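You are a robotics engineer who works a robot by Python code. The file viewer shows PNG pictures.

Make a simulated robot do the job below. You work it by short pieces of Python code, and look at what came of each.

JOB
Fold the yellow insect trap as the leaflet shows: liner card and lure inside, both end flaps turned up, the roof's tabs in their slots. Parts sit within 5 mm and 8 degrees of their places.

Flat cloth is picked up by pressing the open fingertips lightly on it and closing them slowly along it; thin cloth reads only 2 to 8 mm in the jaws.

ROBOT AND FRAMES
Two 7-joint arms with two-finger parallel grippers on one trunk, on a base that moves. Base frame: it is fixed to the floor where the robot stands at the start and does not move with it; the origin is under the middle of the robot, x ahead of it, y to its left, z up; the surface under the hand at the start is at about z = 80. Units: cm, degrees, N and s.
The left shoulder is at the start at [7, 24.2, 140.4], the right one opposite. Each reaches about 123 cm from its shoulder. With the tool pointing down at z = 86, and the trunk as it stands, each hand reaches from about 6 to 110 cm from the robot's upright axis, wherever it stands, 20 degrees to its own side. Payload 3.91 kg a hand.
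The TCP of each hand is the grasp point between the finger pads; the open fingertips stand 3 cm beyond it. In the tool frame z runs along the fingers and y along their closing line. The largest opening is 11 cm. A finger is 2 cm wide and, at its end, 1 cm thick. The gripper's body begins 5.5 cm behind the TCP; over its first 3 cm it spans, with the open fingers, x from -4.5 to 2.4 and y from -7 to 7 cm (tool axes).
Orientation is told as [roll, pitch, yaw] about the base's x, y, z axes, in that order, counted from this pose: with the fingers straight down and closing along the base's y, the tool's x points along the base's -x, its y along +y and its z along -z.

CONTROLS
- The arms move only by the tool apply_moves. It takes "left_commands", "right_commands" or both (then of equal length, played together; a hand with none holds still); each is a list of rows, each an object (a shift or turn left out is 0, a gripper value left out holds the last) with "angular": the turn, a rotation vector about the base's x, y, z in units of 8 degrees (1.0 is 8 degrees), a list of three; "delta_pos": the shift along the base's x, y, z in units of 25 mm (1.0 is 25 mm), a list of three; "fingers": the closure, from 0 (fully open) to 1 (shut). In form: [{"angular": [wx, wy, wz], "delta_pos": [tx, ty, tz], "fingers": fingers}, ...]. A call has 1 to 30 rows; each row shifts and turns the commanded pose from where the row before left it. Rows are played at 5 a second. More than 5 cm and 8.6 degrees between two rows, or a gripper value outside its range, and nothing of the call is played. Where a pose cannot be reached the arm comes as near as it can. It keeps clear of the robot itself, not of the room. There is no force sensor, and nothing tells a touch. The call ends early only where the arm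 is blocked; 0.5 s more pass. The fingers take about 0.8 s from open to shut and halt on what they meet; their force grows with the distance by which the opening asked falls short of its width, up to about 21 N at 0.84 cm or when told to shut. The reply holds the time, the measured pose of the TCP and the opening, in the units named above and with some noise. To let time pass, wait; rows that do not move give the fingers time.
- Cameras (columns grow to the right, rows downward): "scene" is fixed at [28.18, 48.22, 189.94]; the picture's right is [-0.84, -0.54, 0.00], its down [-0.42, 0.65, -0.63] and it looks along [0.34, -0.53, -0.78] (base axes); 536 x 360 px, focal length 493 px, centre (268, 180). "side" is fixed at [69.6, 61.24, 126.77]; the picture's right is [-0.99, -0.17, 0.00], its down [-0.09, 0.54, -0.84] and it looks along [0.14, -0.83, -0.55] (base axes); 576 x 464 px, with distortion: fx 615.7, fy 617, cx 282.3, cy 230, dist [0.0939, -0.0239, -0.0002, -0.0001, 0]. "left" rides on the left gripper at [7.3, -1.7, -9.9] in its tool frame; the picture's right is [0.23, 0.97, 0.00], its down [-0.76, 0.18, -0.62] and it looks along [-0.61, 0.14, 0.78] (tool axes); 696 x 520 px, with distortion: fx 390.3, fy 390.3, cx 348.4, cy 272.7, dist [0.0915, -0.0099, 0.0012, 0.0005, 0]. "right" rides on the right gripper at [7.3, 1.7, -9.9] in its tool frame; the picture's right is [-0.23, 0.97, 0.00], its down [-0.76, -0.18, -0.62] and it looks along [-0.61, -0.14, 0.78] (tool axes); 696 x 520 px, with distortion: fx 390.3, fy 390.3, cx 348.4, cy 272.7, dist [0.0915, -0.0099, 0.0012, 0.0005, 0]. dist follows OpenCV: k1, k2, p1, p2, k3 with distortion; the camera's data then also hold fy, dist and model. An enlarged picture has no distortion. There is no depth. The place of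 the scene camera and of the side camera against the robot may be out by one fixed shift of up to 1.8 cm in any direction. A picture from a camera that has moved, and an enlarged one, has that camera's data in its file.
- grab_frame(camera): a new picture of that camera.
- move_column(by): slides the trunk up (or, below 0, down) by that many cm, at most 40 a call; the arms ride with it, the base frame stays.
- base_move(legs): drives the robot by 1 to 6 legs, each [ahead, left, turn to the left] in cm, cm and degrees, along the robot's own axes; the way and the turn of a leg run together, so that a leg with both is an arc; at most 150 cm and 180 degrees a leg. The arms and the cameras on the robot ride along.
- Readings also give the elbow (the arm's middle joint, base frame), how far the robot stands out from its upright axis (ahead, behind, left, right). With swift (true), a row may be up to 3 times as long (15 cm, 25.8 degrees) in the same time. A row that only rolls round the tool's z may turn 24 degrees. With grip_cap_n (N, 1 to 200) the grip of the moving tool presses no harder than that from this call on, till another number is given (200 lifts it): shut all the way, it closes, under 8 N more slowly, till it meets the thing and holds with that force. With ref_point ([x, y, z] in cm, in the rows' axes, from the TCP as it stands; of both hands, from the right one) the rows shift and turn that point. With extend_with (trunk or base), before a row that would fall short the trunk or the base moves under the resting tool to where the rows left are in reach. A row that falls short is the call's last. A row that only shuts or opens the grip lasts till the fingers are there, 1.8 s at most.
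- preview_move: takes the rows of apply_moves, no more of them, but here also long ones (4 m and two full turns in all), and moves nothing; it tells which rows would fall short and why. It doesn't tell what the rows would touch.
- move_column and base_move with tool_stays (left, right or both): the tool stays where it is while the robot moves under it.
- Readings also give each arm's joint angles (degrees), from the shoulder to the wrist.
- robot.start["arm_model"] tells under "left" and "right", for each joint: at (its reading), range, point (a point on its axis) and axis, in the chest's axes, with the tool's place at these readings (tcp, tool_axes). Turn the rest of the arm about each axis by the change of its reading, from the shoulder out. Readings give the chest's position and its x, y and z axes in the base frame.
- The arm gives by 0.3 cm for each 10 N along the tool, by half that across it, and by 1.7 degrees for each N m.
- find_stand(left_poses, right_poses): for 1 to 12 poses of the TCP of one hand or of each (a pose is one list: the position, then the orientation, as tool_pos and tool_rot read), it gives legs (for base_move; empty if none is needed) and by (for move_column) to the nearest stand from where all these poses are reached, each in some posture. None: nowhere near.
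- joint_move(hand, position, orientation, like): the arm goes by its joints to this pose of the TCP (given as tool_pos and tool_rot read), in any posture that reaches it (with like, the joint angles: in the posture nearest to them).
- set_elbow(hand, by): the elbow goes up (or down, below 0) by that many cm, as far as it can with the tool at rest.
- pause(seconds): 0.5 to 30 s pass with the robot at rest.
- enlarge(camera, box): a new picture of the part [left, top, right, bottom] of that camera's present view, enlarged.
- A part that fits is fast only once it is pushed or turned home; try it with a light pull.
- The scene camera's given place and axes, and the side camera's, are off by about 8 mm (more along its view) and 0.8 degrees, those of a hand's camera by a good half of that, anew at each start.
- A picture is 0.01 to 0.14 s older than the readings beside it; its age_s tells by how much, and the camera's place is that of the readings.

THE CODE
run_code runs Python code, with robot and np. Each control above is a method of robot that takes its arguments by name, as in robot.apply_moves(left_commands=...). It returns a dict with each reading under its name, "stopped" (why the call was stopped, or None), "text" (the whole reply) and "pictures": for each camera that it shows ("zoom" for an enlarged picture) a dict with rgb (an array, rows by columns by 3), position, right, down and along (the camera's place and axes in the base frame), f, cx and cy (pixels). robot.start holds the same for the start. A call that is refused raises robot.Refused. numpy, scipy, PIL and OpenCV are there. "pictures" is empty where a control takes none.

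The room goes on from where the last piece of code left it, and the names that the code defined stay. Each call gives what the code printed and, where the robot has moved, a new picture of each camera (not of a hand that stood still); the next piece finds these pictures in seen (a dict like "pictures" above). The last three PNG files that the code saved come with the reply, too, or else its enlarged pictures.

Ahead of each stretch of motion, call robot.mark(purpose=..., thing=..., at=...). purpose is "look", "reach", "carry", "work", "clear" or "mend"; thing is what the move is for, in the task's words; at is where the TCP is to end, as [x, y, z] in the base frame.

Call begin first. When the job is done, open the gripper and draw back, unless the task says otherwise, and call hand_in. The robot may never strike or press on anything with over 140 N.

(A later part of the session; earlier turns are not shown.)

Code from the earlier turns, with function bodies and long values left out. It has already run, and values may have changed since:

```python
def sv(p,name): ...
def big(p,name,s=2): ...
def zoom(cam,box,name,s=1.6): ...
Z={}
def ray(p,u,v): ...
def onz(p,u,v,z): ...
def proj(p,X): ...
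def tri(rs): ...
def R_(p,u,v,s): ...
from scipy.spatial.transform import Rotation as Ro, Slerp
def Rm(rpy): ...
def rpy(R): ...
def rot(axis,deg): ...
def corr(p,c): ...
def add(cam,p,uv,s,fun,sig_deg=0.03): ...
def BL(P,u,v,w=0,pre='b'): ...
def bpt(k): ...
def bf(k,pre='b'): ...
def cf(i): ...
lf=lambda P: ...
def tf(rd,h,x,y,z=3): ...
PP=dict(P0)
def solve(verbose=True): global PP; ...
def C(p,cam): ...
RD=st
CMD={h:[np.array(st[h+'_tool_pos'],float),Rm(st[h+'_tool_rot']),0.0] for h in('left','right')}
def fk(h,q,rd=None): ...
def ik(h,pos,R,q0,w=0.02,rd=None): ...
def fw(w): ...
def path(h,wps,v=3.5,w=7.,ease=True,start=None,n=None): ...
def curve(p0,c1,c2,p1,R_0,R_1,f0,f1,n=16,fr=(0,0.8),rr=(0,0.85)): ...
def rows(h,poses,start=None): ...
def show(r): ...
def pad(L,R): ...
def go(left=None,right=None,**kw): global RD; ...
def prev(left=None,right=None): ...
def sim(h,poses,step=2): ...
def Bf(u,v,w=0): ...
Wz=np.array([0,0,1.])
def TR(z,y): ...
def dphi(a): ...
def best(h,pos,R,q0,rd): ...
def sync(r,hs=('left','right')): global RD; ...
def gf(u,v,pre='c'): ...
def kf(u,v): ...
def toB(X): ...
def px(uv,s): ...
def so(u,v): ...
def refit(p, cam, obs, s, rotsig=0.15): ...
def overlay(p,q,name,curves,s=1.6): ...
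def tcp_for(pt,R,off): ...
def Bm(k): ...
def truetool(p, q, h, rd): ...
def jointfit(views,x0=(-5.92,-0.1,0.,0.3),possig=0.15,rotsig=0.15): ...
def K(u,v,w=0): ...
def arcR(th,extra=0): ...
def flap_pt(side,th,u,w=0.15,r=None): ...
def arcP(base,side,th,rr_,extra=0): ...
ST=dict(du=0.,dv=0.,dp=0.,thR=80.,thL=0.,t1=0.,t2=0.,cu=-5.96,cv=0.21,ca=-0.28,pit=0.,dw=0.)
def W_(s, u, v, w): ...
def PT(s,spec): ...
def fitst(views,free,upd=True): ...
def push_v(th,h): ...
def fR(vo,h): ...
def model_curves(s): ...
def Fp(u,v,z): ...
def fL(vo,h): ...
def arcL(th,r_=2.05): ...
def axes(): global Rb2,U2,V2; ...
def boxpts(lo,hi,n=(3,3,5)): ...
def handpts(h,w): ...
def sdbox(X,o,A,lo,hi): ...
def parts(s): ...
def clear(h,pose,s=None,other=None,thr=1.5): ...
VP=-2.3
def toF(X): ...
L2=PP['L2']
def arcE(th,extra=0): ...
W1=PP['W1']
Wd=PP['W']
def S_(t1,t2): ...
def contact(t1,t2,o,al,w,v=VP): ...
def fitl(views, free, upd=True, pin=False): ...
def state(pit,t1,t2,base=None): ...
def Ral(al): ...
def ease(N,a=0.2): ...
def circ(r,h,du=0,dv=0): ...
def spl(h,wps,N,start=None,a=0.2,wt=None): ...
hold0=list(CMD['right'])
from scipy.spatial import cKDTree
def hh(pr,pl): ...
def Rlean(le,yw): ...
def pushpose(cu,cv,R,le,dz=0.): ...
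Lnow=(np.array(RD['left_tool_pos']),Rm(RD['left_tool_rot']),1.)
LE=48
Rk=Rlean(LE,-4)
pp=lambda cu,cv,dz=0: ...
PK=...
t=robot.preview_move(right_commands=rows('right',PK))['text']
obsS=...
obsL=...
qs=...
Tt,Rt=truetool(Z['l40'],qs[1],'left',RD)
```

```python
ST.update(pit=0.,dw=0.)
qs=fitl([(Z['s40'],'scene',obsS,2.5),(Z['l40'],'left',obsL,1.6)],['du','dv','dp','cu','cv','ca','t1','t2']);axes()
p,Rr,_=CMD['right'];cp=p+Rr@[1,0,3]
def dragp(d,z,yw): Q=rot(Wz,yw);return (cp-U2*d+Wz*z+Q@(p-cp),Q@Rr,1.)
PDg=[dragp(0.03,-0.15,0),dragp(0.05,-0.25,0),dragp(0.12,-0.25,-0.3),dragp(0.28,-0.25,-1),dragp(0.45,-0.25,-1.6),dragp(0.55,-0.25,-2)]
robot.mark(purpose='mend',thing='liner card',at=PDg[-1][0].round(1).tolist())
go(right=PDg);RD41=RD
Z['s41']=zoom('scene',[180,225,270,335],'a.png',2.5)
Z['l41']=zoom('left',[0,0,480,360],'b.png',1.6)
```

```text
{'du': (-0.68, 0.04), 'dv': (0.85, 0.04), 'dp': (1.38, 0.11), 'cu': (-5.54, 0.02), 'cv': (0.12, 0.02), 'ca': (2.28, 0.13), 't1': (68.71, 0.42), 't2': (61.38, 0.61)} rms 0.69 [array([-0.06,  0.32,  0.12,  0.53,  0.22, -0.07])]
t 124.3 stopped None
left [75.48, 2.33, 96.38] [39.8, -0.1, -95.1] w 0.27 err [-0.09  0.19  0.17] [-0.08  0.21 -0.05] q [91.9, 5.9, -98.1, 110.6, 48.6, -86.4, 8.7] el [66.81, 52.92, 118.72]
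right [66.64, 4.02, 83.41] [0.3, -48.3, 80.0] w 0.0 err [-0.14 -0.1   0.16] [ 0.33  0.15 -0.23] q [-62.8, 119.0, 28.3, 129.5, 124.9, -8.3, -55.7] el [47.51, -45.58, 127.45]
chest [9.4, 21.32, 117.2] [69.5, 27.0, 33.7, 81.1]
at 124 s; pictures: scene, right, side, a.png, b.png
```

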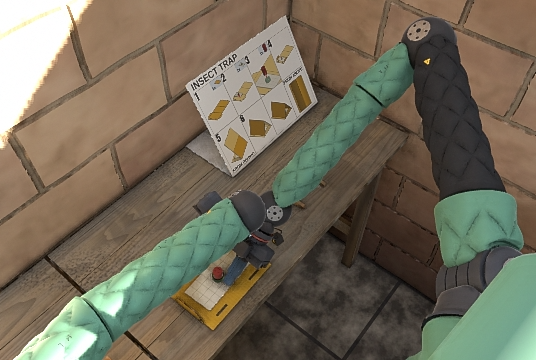

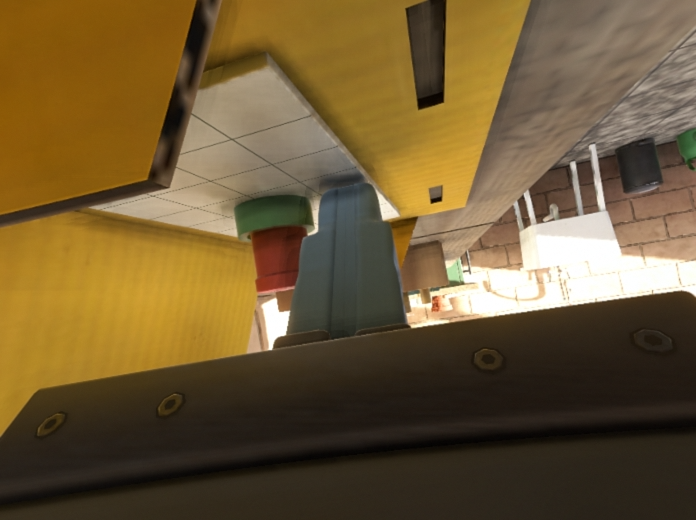

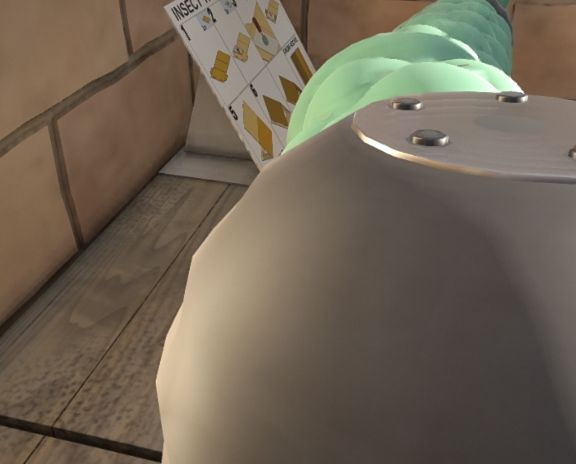

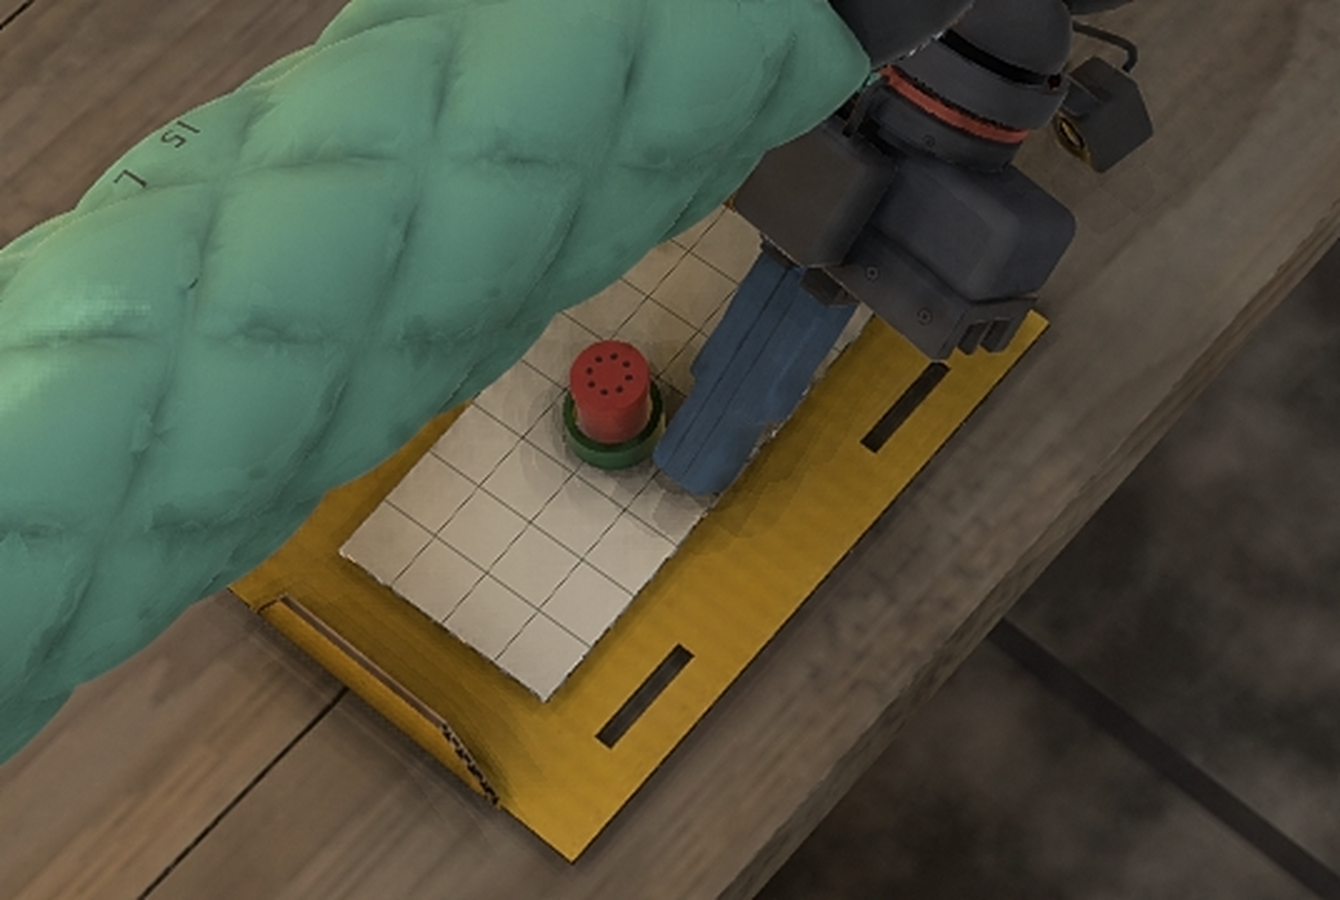

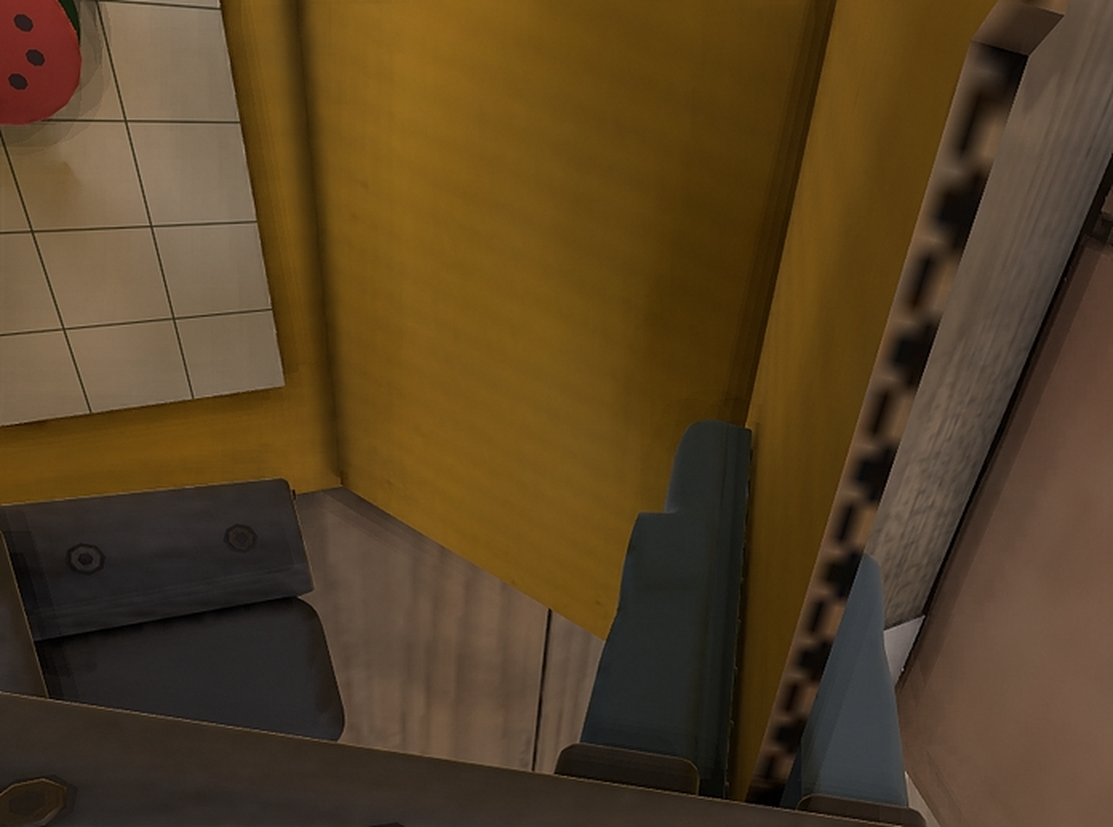

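```python
Z['r41']=zoom('right',[130,0,560,300],'a.png',1.6)
Z['r41b']=zoom('right',[270,140,420,250],'b.png',1.6)
```

```text
at 124 s; pictures: a.png, b.png
```

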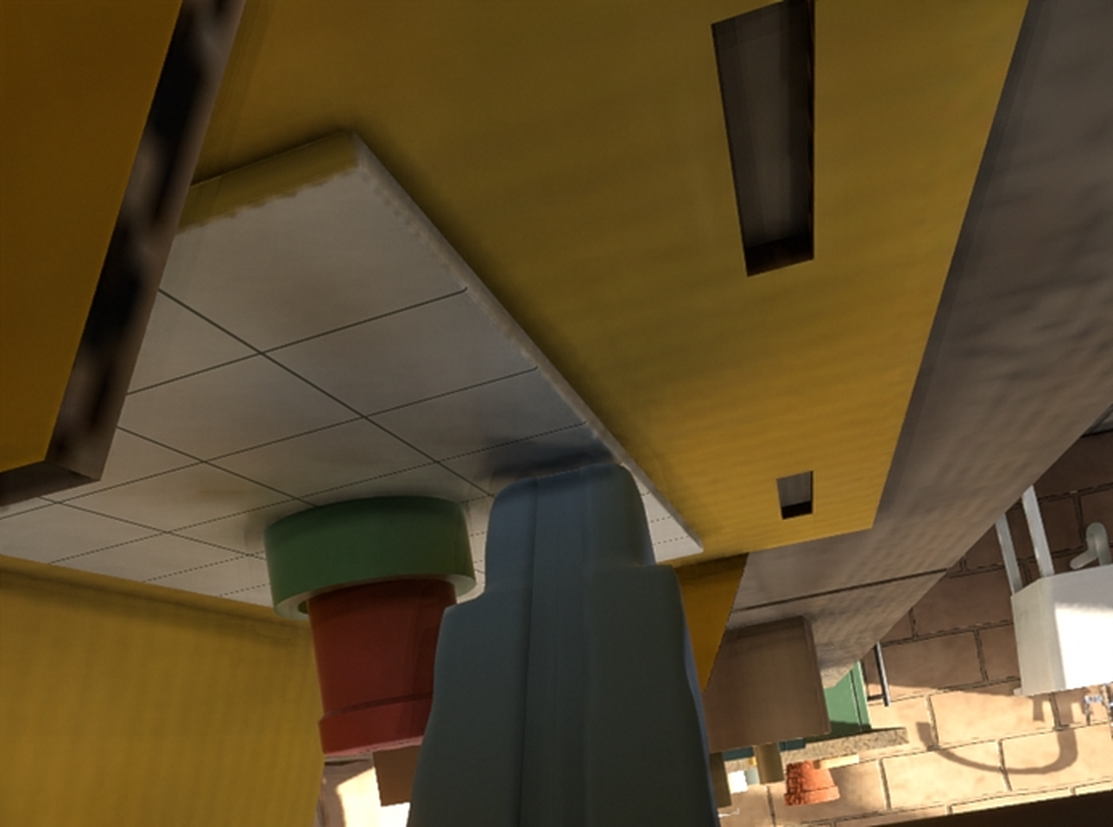

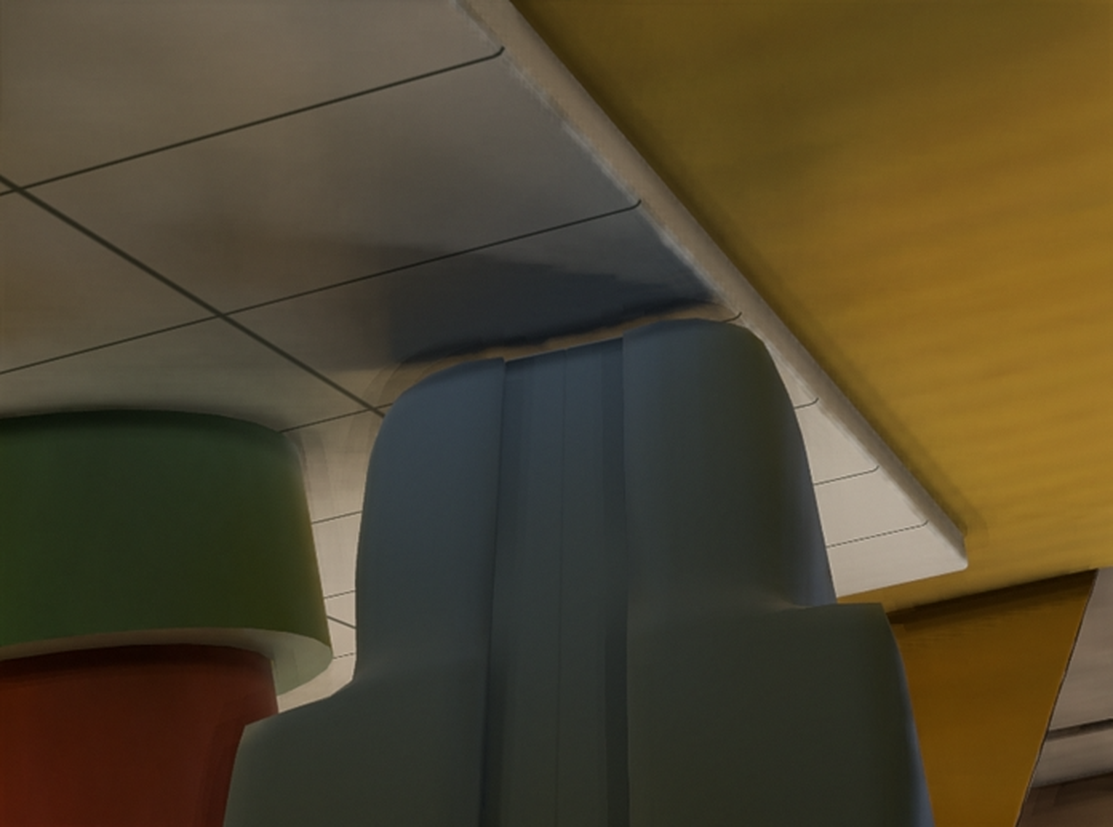

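```python
p,Rr,_=CMD['right'];cp=p+Rr@[1,0,3]
PDg=[dragp(0.0,-0.18,0),dragp(0.02,-0.28,0),dragp(0.12,-0.28,-0.4),dragp(0.3,-0.28,-1.2),dragp(0.47,-0.28,-1.8)]
robot.mark(purpose='mend',thing='liner card',at=PDg[-1][0].round(1).tolist())
go(right=PDg);RD42=RD
Z['s42']=zoom('scene',[180,225,270,335],'a.png',2.5)
Z['l42']=zoom('left',[0,0,480,360],'b.png',1.6)
```

```text
t 125.8 stopped None
left [75.47, 2.32, 96.36] [39.7, -0.2, -95.2] w 0.26 err [-0.1   0.18  0.15] [-0.17  0.32 -0.15] q [91.8, 5.9, -98.1, 110.5, 48.7, -86.3, 8.6] el [66.81, 52.92, 118.72]
right [66.24, 4.03, 83.19] [0.1, -48.5, 78.3] w 0.0 err [-0.03 -0.14  0.22] [ 0.5  -0.03 -0.28] q [-61.2, 120.2, 25.5, 130.4, 124.4, -5.0, -54.0] el [47.91, -45.44, 128.39]
chest [9.15, 21.31, 117.39] [69.4, 27.0, 33.7, 80.6]
at 126 s; pictures: scene, right, side, a.png, b.png
```

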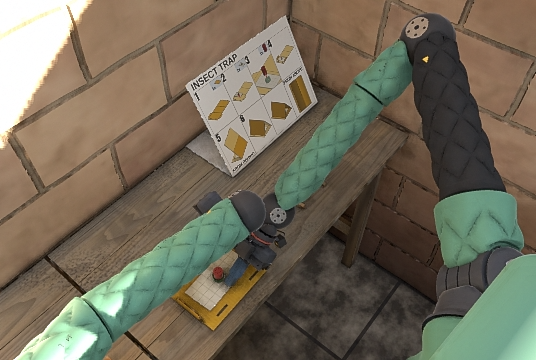

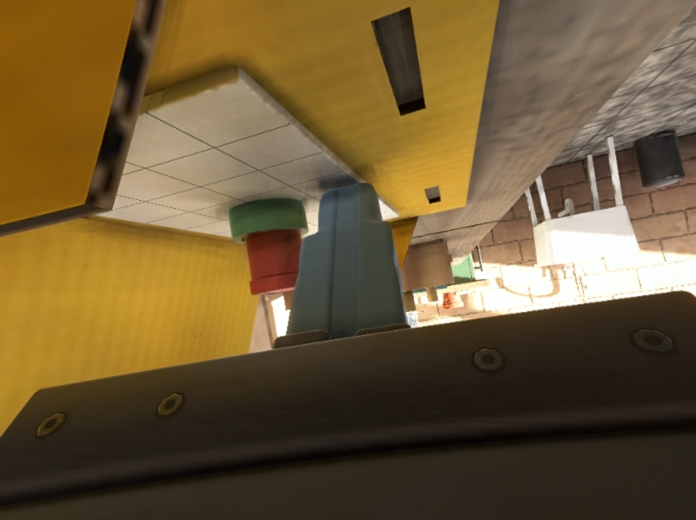

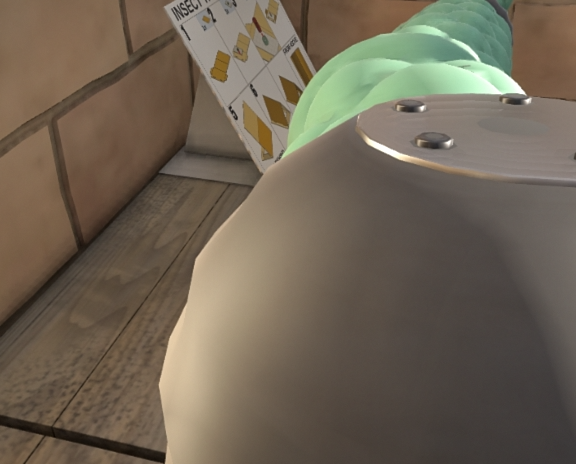

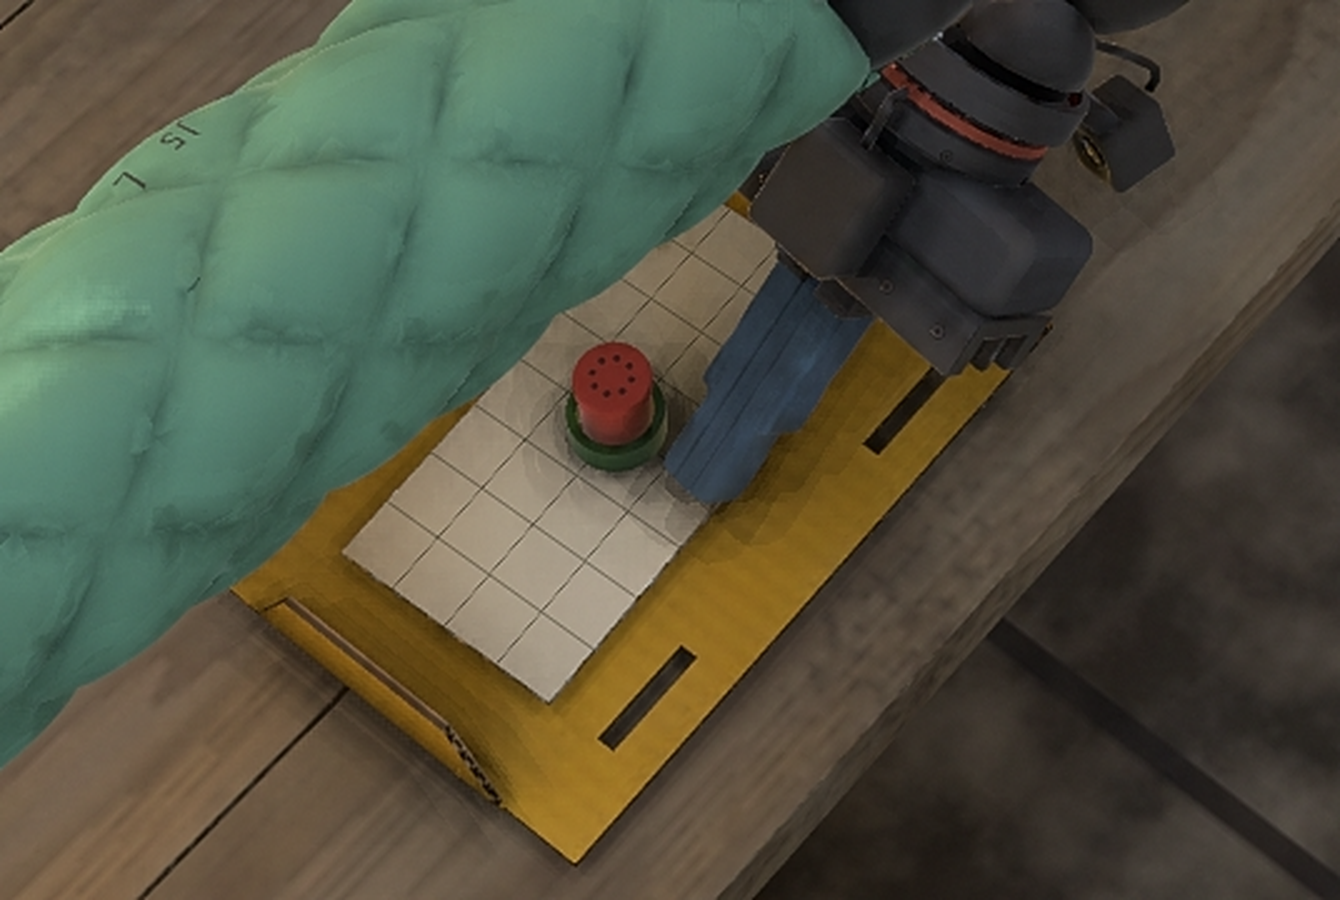

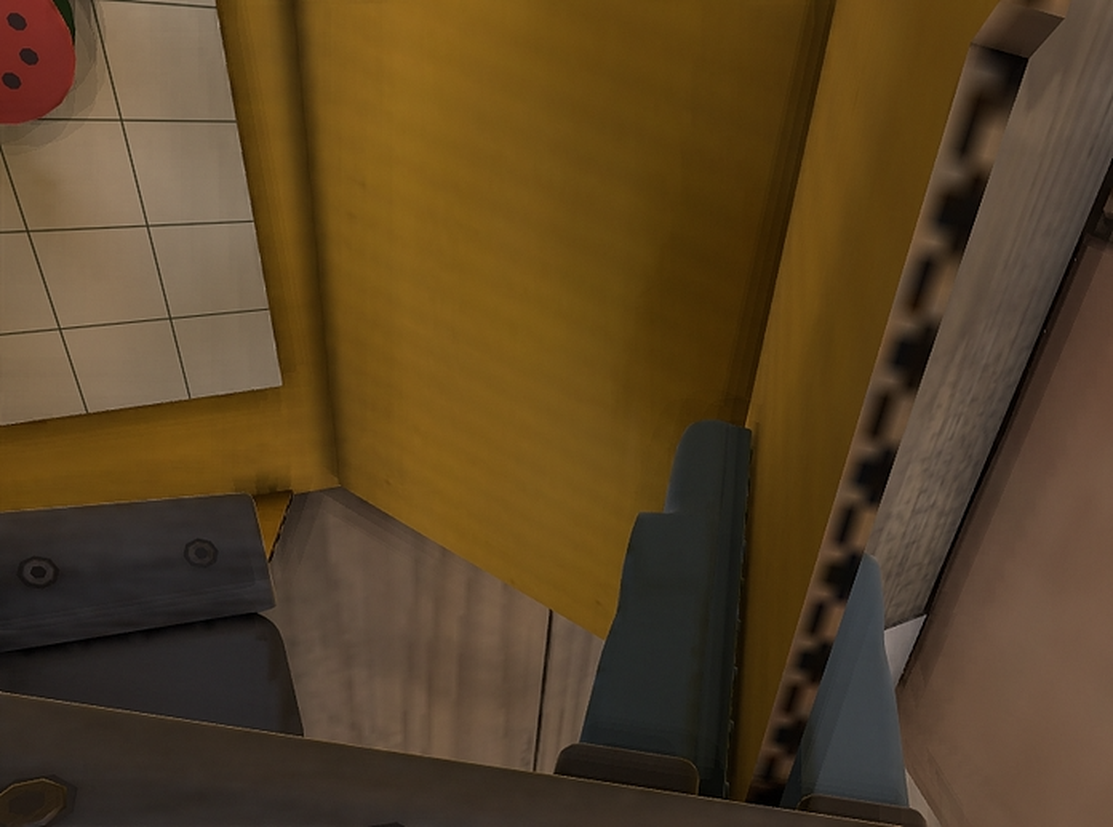

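```python
obsS=[(('F',-PP['Lf'],Wd),(576,863)),(('F',-PP['s1'],PP['sv1']),(613,749)),(('F',-PP['s0'],PP['sv1']),(598,739)),(('F',-PP['s1'],PP['sv0']),(696,656)),(('F',-PP['s0'],PP['sv0']),(682,646)),
(('F',-PP['s1'],-PP['sv0']),(877,454)),(('F',-PP['s0'],-PP['sv0']),(863,444)),(('F',0,Wd),(232,590)),
(('K',4,8),(342,551)),(('K',-4,8),(550,702)),(('K',2,8),(394,589)),(('K',0,8),(445,626)),(('K',-2,8),(497,663)),(('K',0,6),(489,575)),(('K',0,4),(532,525))]
obsL=[(('F',0,-Wd),(341,485)),(('K',4,-8),(282,385)),(('K',4,-6),(269,309)),(('K',4,-4),(254,221)),(('K',4,-2),(237,121)),(('K',2,-8),(189,398)),(('K',2,-6),(171,318)),(('K',2,-4),(147,226)),(('K',2,-2),(122,120)),(('K',0,-8),(87,412)),(('K',0,-6),(59,328)),(('K',0,-4),(27,229)),
((('1',0,-W1,.15),('1',10,-W1,.15)),(605,640)),((('F',0,-8),('F',0,0)),(298,3)),(('2',L2,PP['tv0'],.15),(971,43)),(('2',L2,PP['tv0'],-.15),(1029,57))]
qs=fitl([(Z['s42'],'scene',obsS,2.5),(Z['l42'],'left',obsL,1.6)],['du','dv','dp','cu','cv','ca','t1','t2']);axes()
Rk=Rlean(48,-3);WO=10.
def backpose(gap,dv=0,z=83.5): 
    nk=-Rk[:,1];hk=np.cross(Wz,nk);a=np.radians(48)
    return Fp(ST['cu'],ST['cv'],z)+nk*(1.45+gap-WO/2)-hk*(3*np.sin(a)-np.cos(a)+0.15-dv)
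p=CMD['right'][0];R_=CMD['right'][1]
pB=backpose(0.6);pC=backpose(0.6,-3.6,83.7)
Rmid=Slerp([0,1],Ro.from_matrix(np.array([R_,Rk])))
PQ=[(p+[0,0,.35],R_,1.),(p+Wz*.6-V2*0.7,Rmid(.1).as_matrix(),1.),(p+Wz*.7-V2*2.2,Rmid(.3).as_matrix(),1.),(p*.75+pC*.25+Wz*.55-V2*2.5,Rmid(.55).as_matrix(),fw(1.5)),(p*.4+pC*.6+Wz*.3-V2*1.45,Rmid(.8).as_matrix(),fw(5)),(pC-U2*.1,Rk,fw(8.5)),(pC,Rk,fw(WO)),(pC,Rk,fw(WO))]
PQ+=[(pC+(pB-pC)*t,Rk,fw(WO)) for t in(0.1,0.35,0.65,0.9,1.0)]
def ringd(P):
    X=np.concatenate([handpts('right',11*(1-P[2]))[k] for k in('f+','f-')])@P[1].T+P[0];Y=np.array([toF(x) for x in X]);Y=Y[Y[:,2]<4.2]
    return round(float(np.hypot(Y[:,0]-ST['cu'],Y[:,1]-ST['cv']).min()-1.45),2)
for P in PQ: print(toF(P[0]).round(1),ringd(P),hh(P,Lnow),{k:v for k,v in clear('right',P,ST,thr=1.9).items() if 'card' not in k and 'table' not in k and 'lure' not in k})
sim('right',PQ,4);print(robot.preview_move(right_commands=rows('right',PQ))['text'])
```

```text
{'du': (-0.83, 0.04), 'dv': (0.84, 0.04), 'dp': (1.43, 0.14), 'cu': (-5.55, 0.02), 'cv': (0.11, 0.02), 'ca': (2.16, 0.14), 't1': (68.43, 0.43), 't2': (61.38, 0.62)} rms 0.64 [array([-0.04,  0.33,  0.12,  0.48,  0.16, -0.08])]
[-9.3 -1.9  3.4] 0.97 {'body|body': 2.6} {}
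[-9.3 -2.6  3.6] 0.97 {'body|body': 3.0} {}
[-9.3 -4.1  3.7] 1.36 {} {}
[-9.1 -5.2  3.8] 1.54 {} {}
[-9.  -5.2  3.8] 1.19 {} {}
[-8.9 -5.   3.8] 1.25 {} {}
[-8.8 -5.   3.8] 1.72 {} {}
[-8.8 -5.   3.8] 1.72 {} {}
[-8.8 -4.7  3.7] 1.45 {} {}
[-8.7 -3.8  3.7] 0.9 {} {}
[-8.7 -2.7  3.6] 0.6 {'body|body': 3.0} {}
[-8.6 -1.8  3.6] 0.6 {'body|body': 2.4} {}
[-8.6 -1.4  3.6] 0.6 {'body|body': 2.2} {}
0 [66.27  4.17 83.32] [-63. 120.  28. 129. 125.  -7. -54.] 0.0 el [ 47.98 -45.42 127.47]
4 [66.27  0.79 83.71] [-65. 113.  32. 127. 127. -16. -61.] 0.0 el [ 43.21 -49.05 124.37]
8 [66.53  1.31 83.68] [-65. 114.  33. 127. 127. -16. -62.] 0.0 el [ 43.84 -48.7  124.31]
12 [66.98  4.52 83.5 ] [-66. 119.  32. 127. 128. -11. -60.] 0.0 el [ 47.79 -45.89 125.93]
every row is in reach
at 126 s; pictures: scene, side
```

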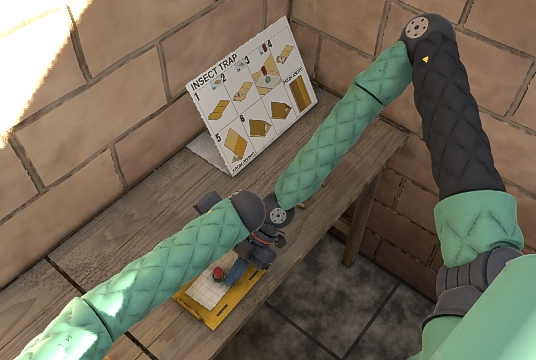

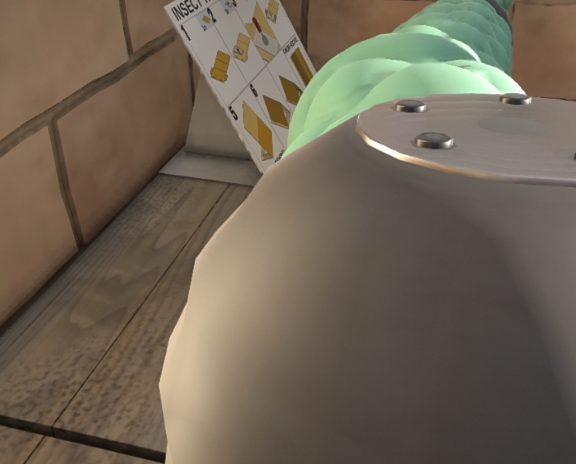

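```python
robot.mark(purpose='mend',thing='liner card',at=PQ[-1][0].round(1).tolist())
r=go(right=PQ[:7])
if r['right_width']>9.7: go(right=PQ[8:])
RD43=RD
Z['s43']=zoom('scene',[180,225,270,335],'a.png',2.5)
Z['r43']=zoom('right',[100,60,460,330],'c.png',1.6)
Z['l43']=zoom('left',[0,0,280,210],'b.png',1.6)
```

```text
t 127.5 stopped None
left [75.47, 2.3, 96.36] [39.6, -0.2, -95.4] w 0.23 err [-0.1   0.16  0.15] [-0.16  0.42 -0.35] q [92.0, 6.0, -97.9, 110.6, 49.0, -86.4, 8.5] el [66.97, 53.12, 118.49]
right [66.42, 0.98, 83.79] [0.6, -48.3, 81.1] w 10.0 err [-0.06  0.03  0.09] [ 0.36  0.35 -0.48] q [-60.8, 113.6, 28.2, 129.1, 128.2, -14.7, -62.1] el [43.35, -48.75, 125.63]
chest [9.31, 21.33, 117.08] [69.5, 27.0, 33.7, 83.4]
t 128.8 stopped None
left [75.44, 2.37, 96.4] [39.6, -0.2, -95.4] w 0.23 err [-0.13  0.23  0.19] [-0.16  0.42 -0.35] q [92.0, 5.9, -97.9, 110.6, 49.1, -86.5, 8.6] el [66.75, 53.2, 118.61]
right [67.01, 4.52, 83.46] [0.6, -48.2, 81.0] w 10.0 err [ 0.03  0.   -0.04] [ 0.26  0.37 -0.58] q [-62.5, 119.6, 28.9, 129.3, 128.5, -9.5, -58.9] el [48.12, -45.51, 127.34]
chest [9.33, 21.38, 116.95] [69.5, 27.0, 33.7, 80.8]
at 129 s; pictures: scene, right, side, a.png, c.png, b.png
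```

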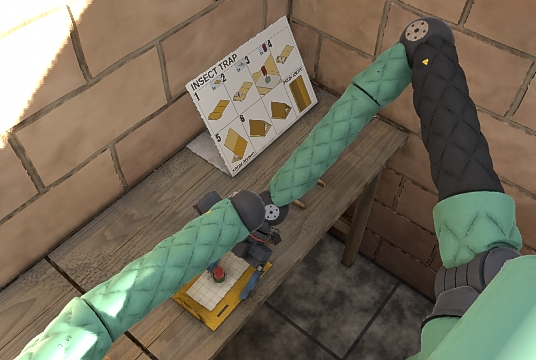

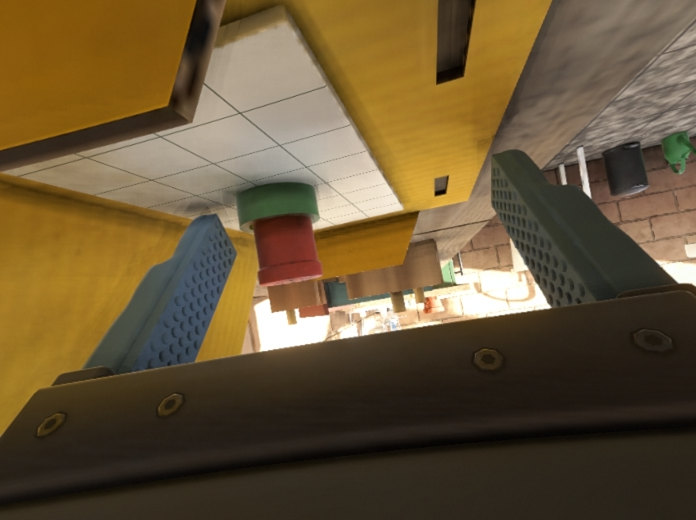

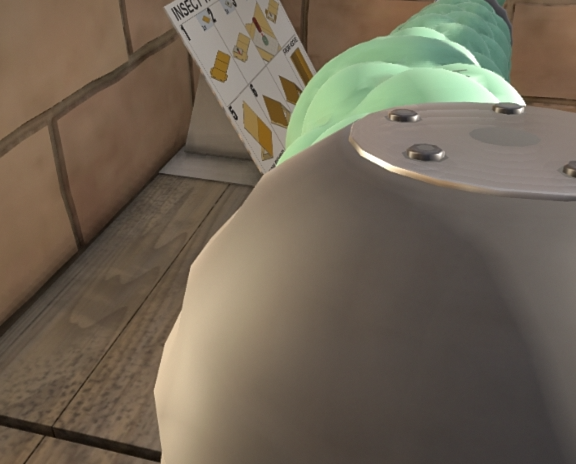

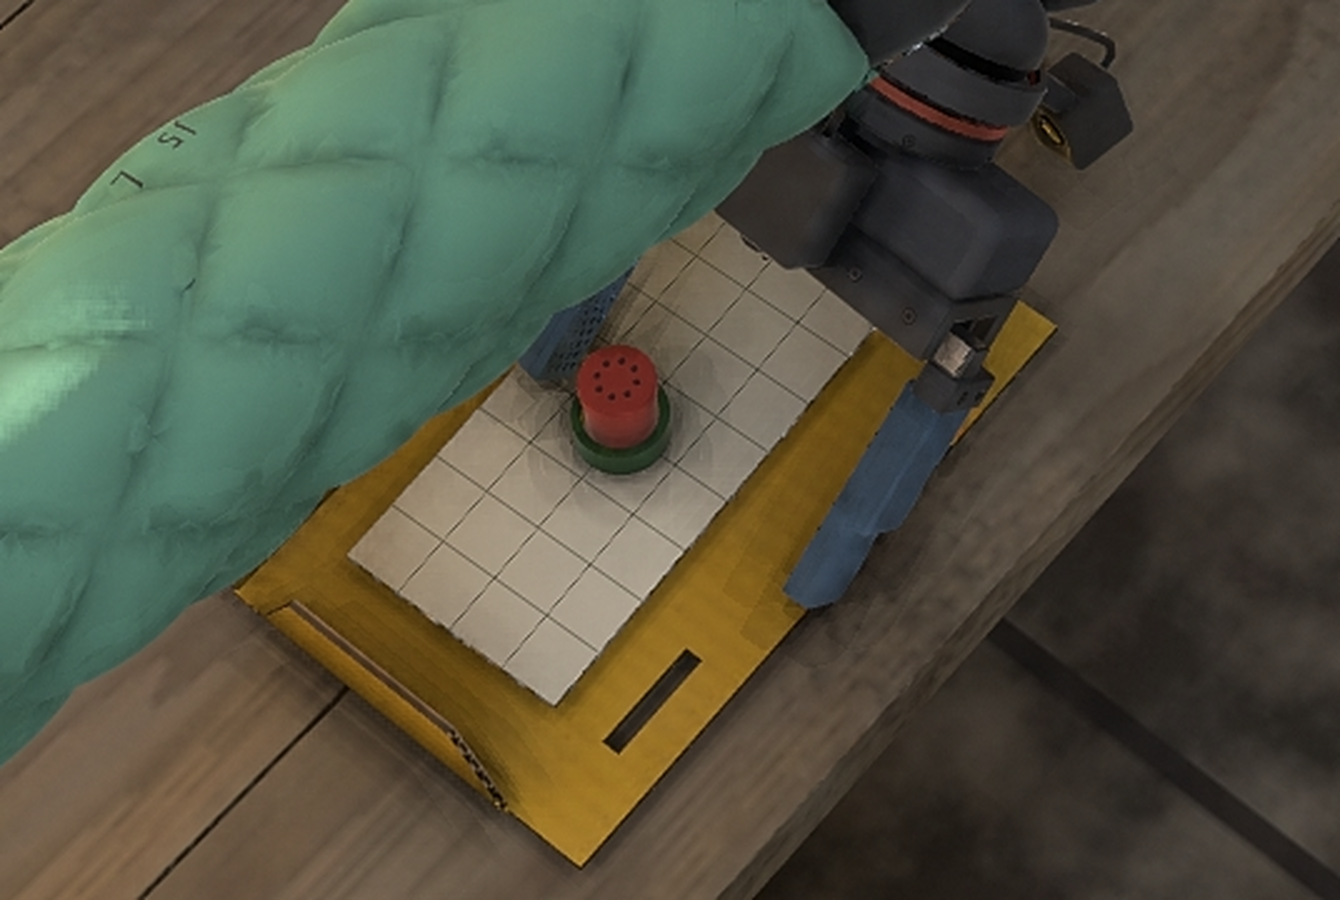

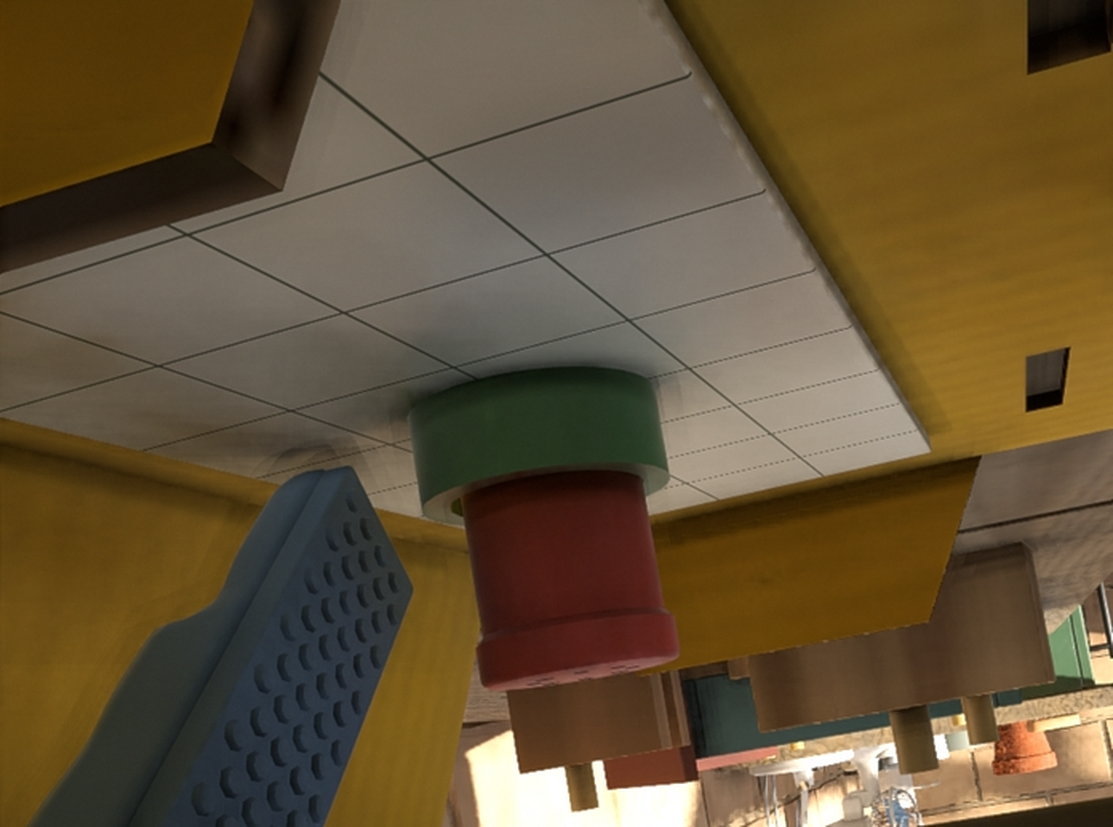

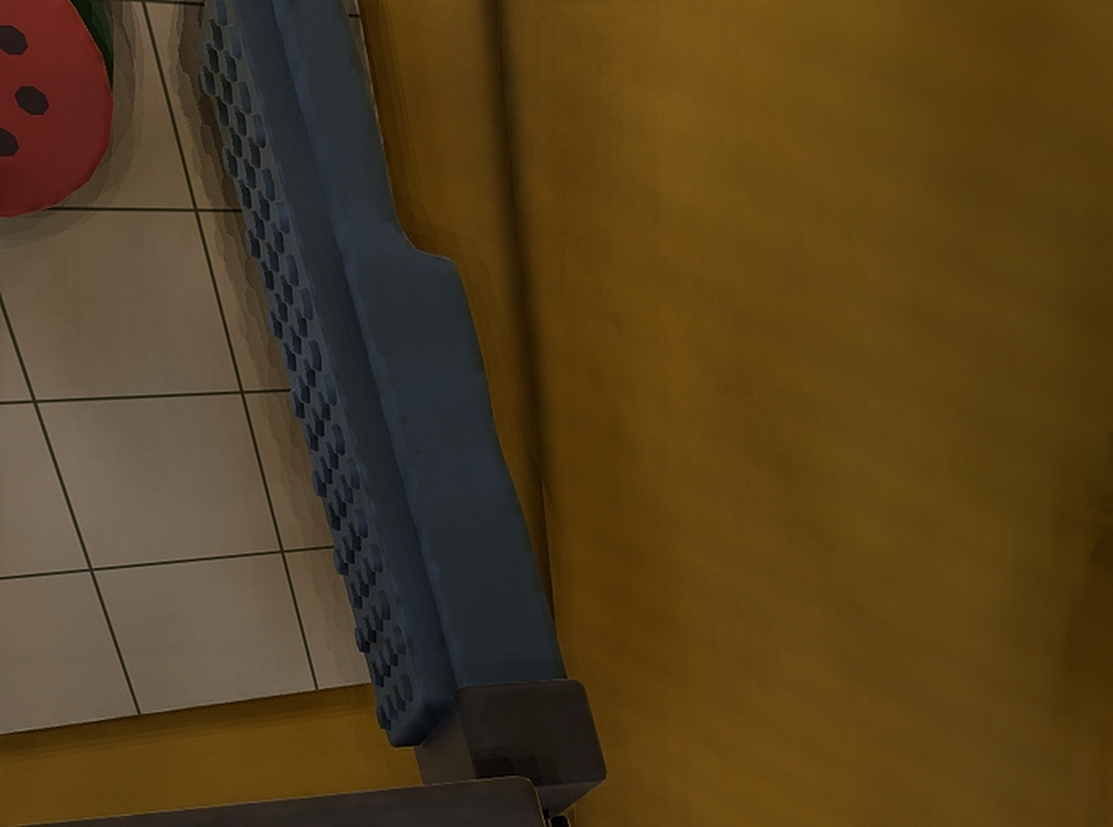

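```python
obsS=[(('F',-PP['Lf'],Wd),(581,867)),(('F',-PP['Lf'],-Wd),(1058,328)),(('F',-PP['s1'],PP['sv1']),(618,753)),(('F',-PP['s0'],PP['sv1']),(603,742)),(('F',-PP['s1'],PP['sv0']),(702,659)),(('F',-PP['s0'],PP['sv0']),(688,649)),(('F',0,Wd),(236,592)),
(('K',4,8),(347,555)),(('K',-4,8),(555,705)),(('K',2,8),(400,593)),(('K',0,8),(451,629)),(('K',-2,8),(503,666)),(('K',0,6),(495,578)),(('K',0,4),(539,528)),(('K',0,-6),(749,290)),(('K',-2,-6),(799,324))]
obsR=[(('K',-2,-6),(428,158)),(('K',-2,-4),(547,255)),(('K',-2,-2),(629,320)),(('K',-2,0),(689,368)),(('K',0,-6),(186,235)),(('K',0,-4),(343,312)),(('K',0,-2),(452,368)),(('K',2,-4),(159,366)),(('K',2,-2),(290,410)),(('K',-2,8),(823,475)),(('K',0,8),(718,499)),
(('F',-PP['s0'],-PP['sv0']),(1028,73)),(('F',-PP['s0'],PP['sv0']),(1026,357)),(('F',-PP['s1'],PP['sv0']),(1070,347)),(('F',-PP['s0'],PP['sv1']),(1026,412)),(('F',-PP['s1'],PP['sv1']),(1062,404))]
qs=fitl([(Z['s43'],'scene',obsS,2.5),(Z['r43'],'right',obsR,1.6)],['du','dv','dp','cu','cv','ca']);axes()
Tt,Rt=truetool(Z['r43'],qs[1],'right',RD);Rr=Rm(RD['right_tool_rot']);Tr=np.array(RD['right_tool_pos'])
for T_,R_ in((Tt,Rt),(Tr,Rr)): print('ring in tool',R_.T@(PT(ST,('K',0,0,.6))-T_),'pad corner',toF(T_+R_@[1,-5,3]))
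padc=[Tt+Rt@np.array(x) for x in([1,-5,-3],[1,-5,3],[-1,-5,3],[-1,-5,-3])]
overlay(Z['r43'],qs[1],'a.png',[(circ(1.45,0),(255,255,255)),(circ(1.45,0.9),(0,255,255)),(np.array(padc),(255,255,0))]+model_curves(ST)[:8],1.6)
```

```text
{'du': (-1.03, 0.04), 'dv': (0.77, 0.04), 'dp': (1.29, 0.12), 'cu': (-5.62, 0.01), 'cv': (0.12, 0.02), 'ca': (2.13, 0.1)} rms 0.48 [array([-0.21, -0.22,  0.03, -0.02, -0.05,  0.06])]
ring in tool [ 0.52 -2.74  2.79] pad corner [-3.37 -0.18  0.53]
ring in tool [ 0.7  -2.66  2.88] pad corner [-3.29 -0.13  0.73]
at 129 s; pictures: a.png
```

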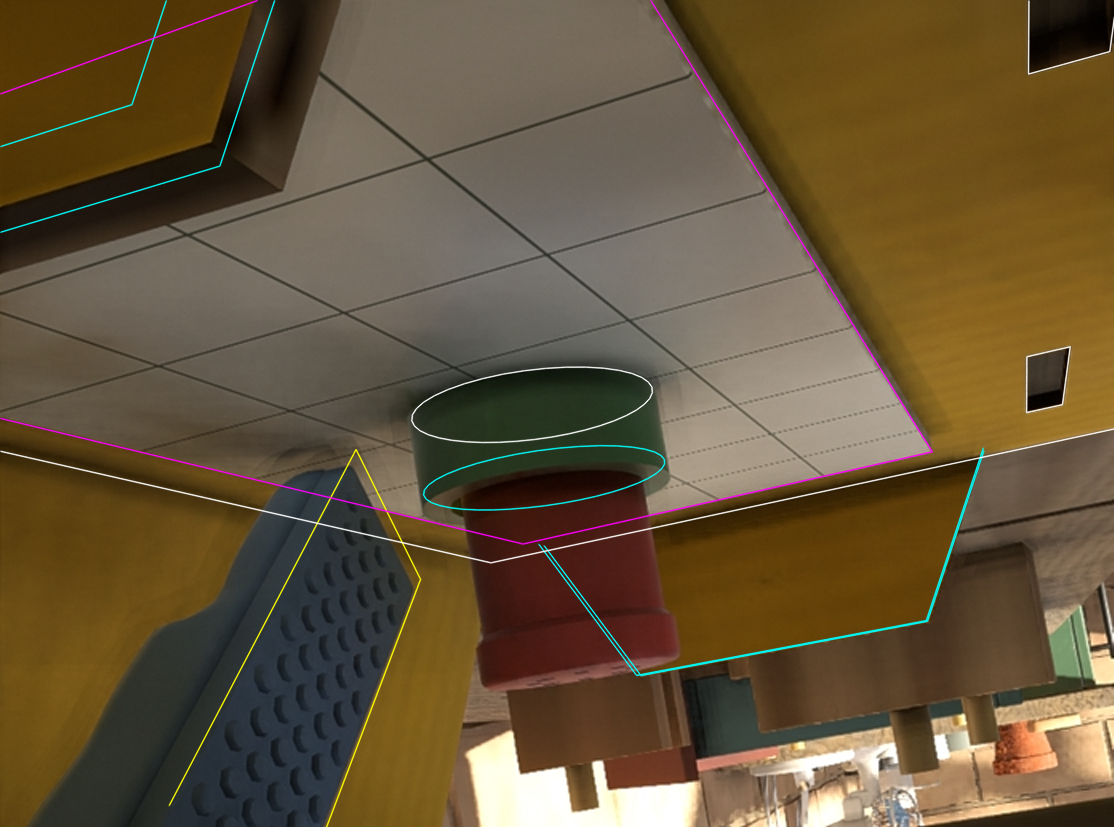

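```python
p,Rr,_=CMD['right']
robot.mark(purpose='mend',thing='liner card',at=p.round(1).tolist())
go(right=[(p,Rr,fw(w)) for w in(9.2,8.5,8.0,7.58)]);RD44=RD
Z['s44']=zoom('scene',[180,225,270,335],'a.png',2.5)
Z['r44']=zoom('right',[100,60,460,330],'c.png',1.6)
```

```text
t 130.4 stopped None
left [75.45, 2.37, 96.4] [39.6, -0.2, -95.4] w 0.23 err [-0.12  0.23  0.19] [-0.16  0.42 -0.35] q [92.0, 6.0, -97.9, 110.6, 49.1, -86.5, 8.6] el [66.95, 53.1, 118.51]
right [67.04, 4.47, 83.42] [0.7, -48.3, 81.4] w 7.59 err [ 0.06 -0.05 -0.08] [ 0.36  0.42 -0.11] q [-63.0, 119.2, 29.6, 129.1, 128.5, -10.3, -59.3] el [47.58, -45.25, 127.04]
chest [9.32, 21.35, 116.95] [69.5, 27.0, 33.7, 81.0]
at 130 s; pictures: scene, right, side, a.png, c.png
```

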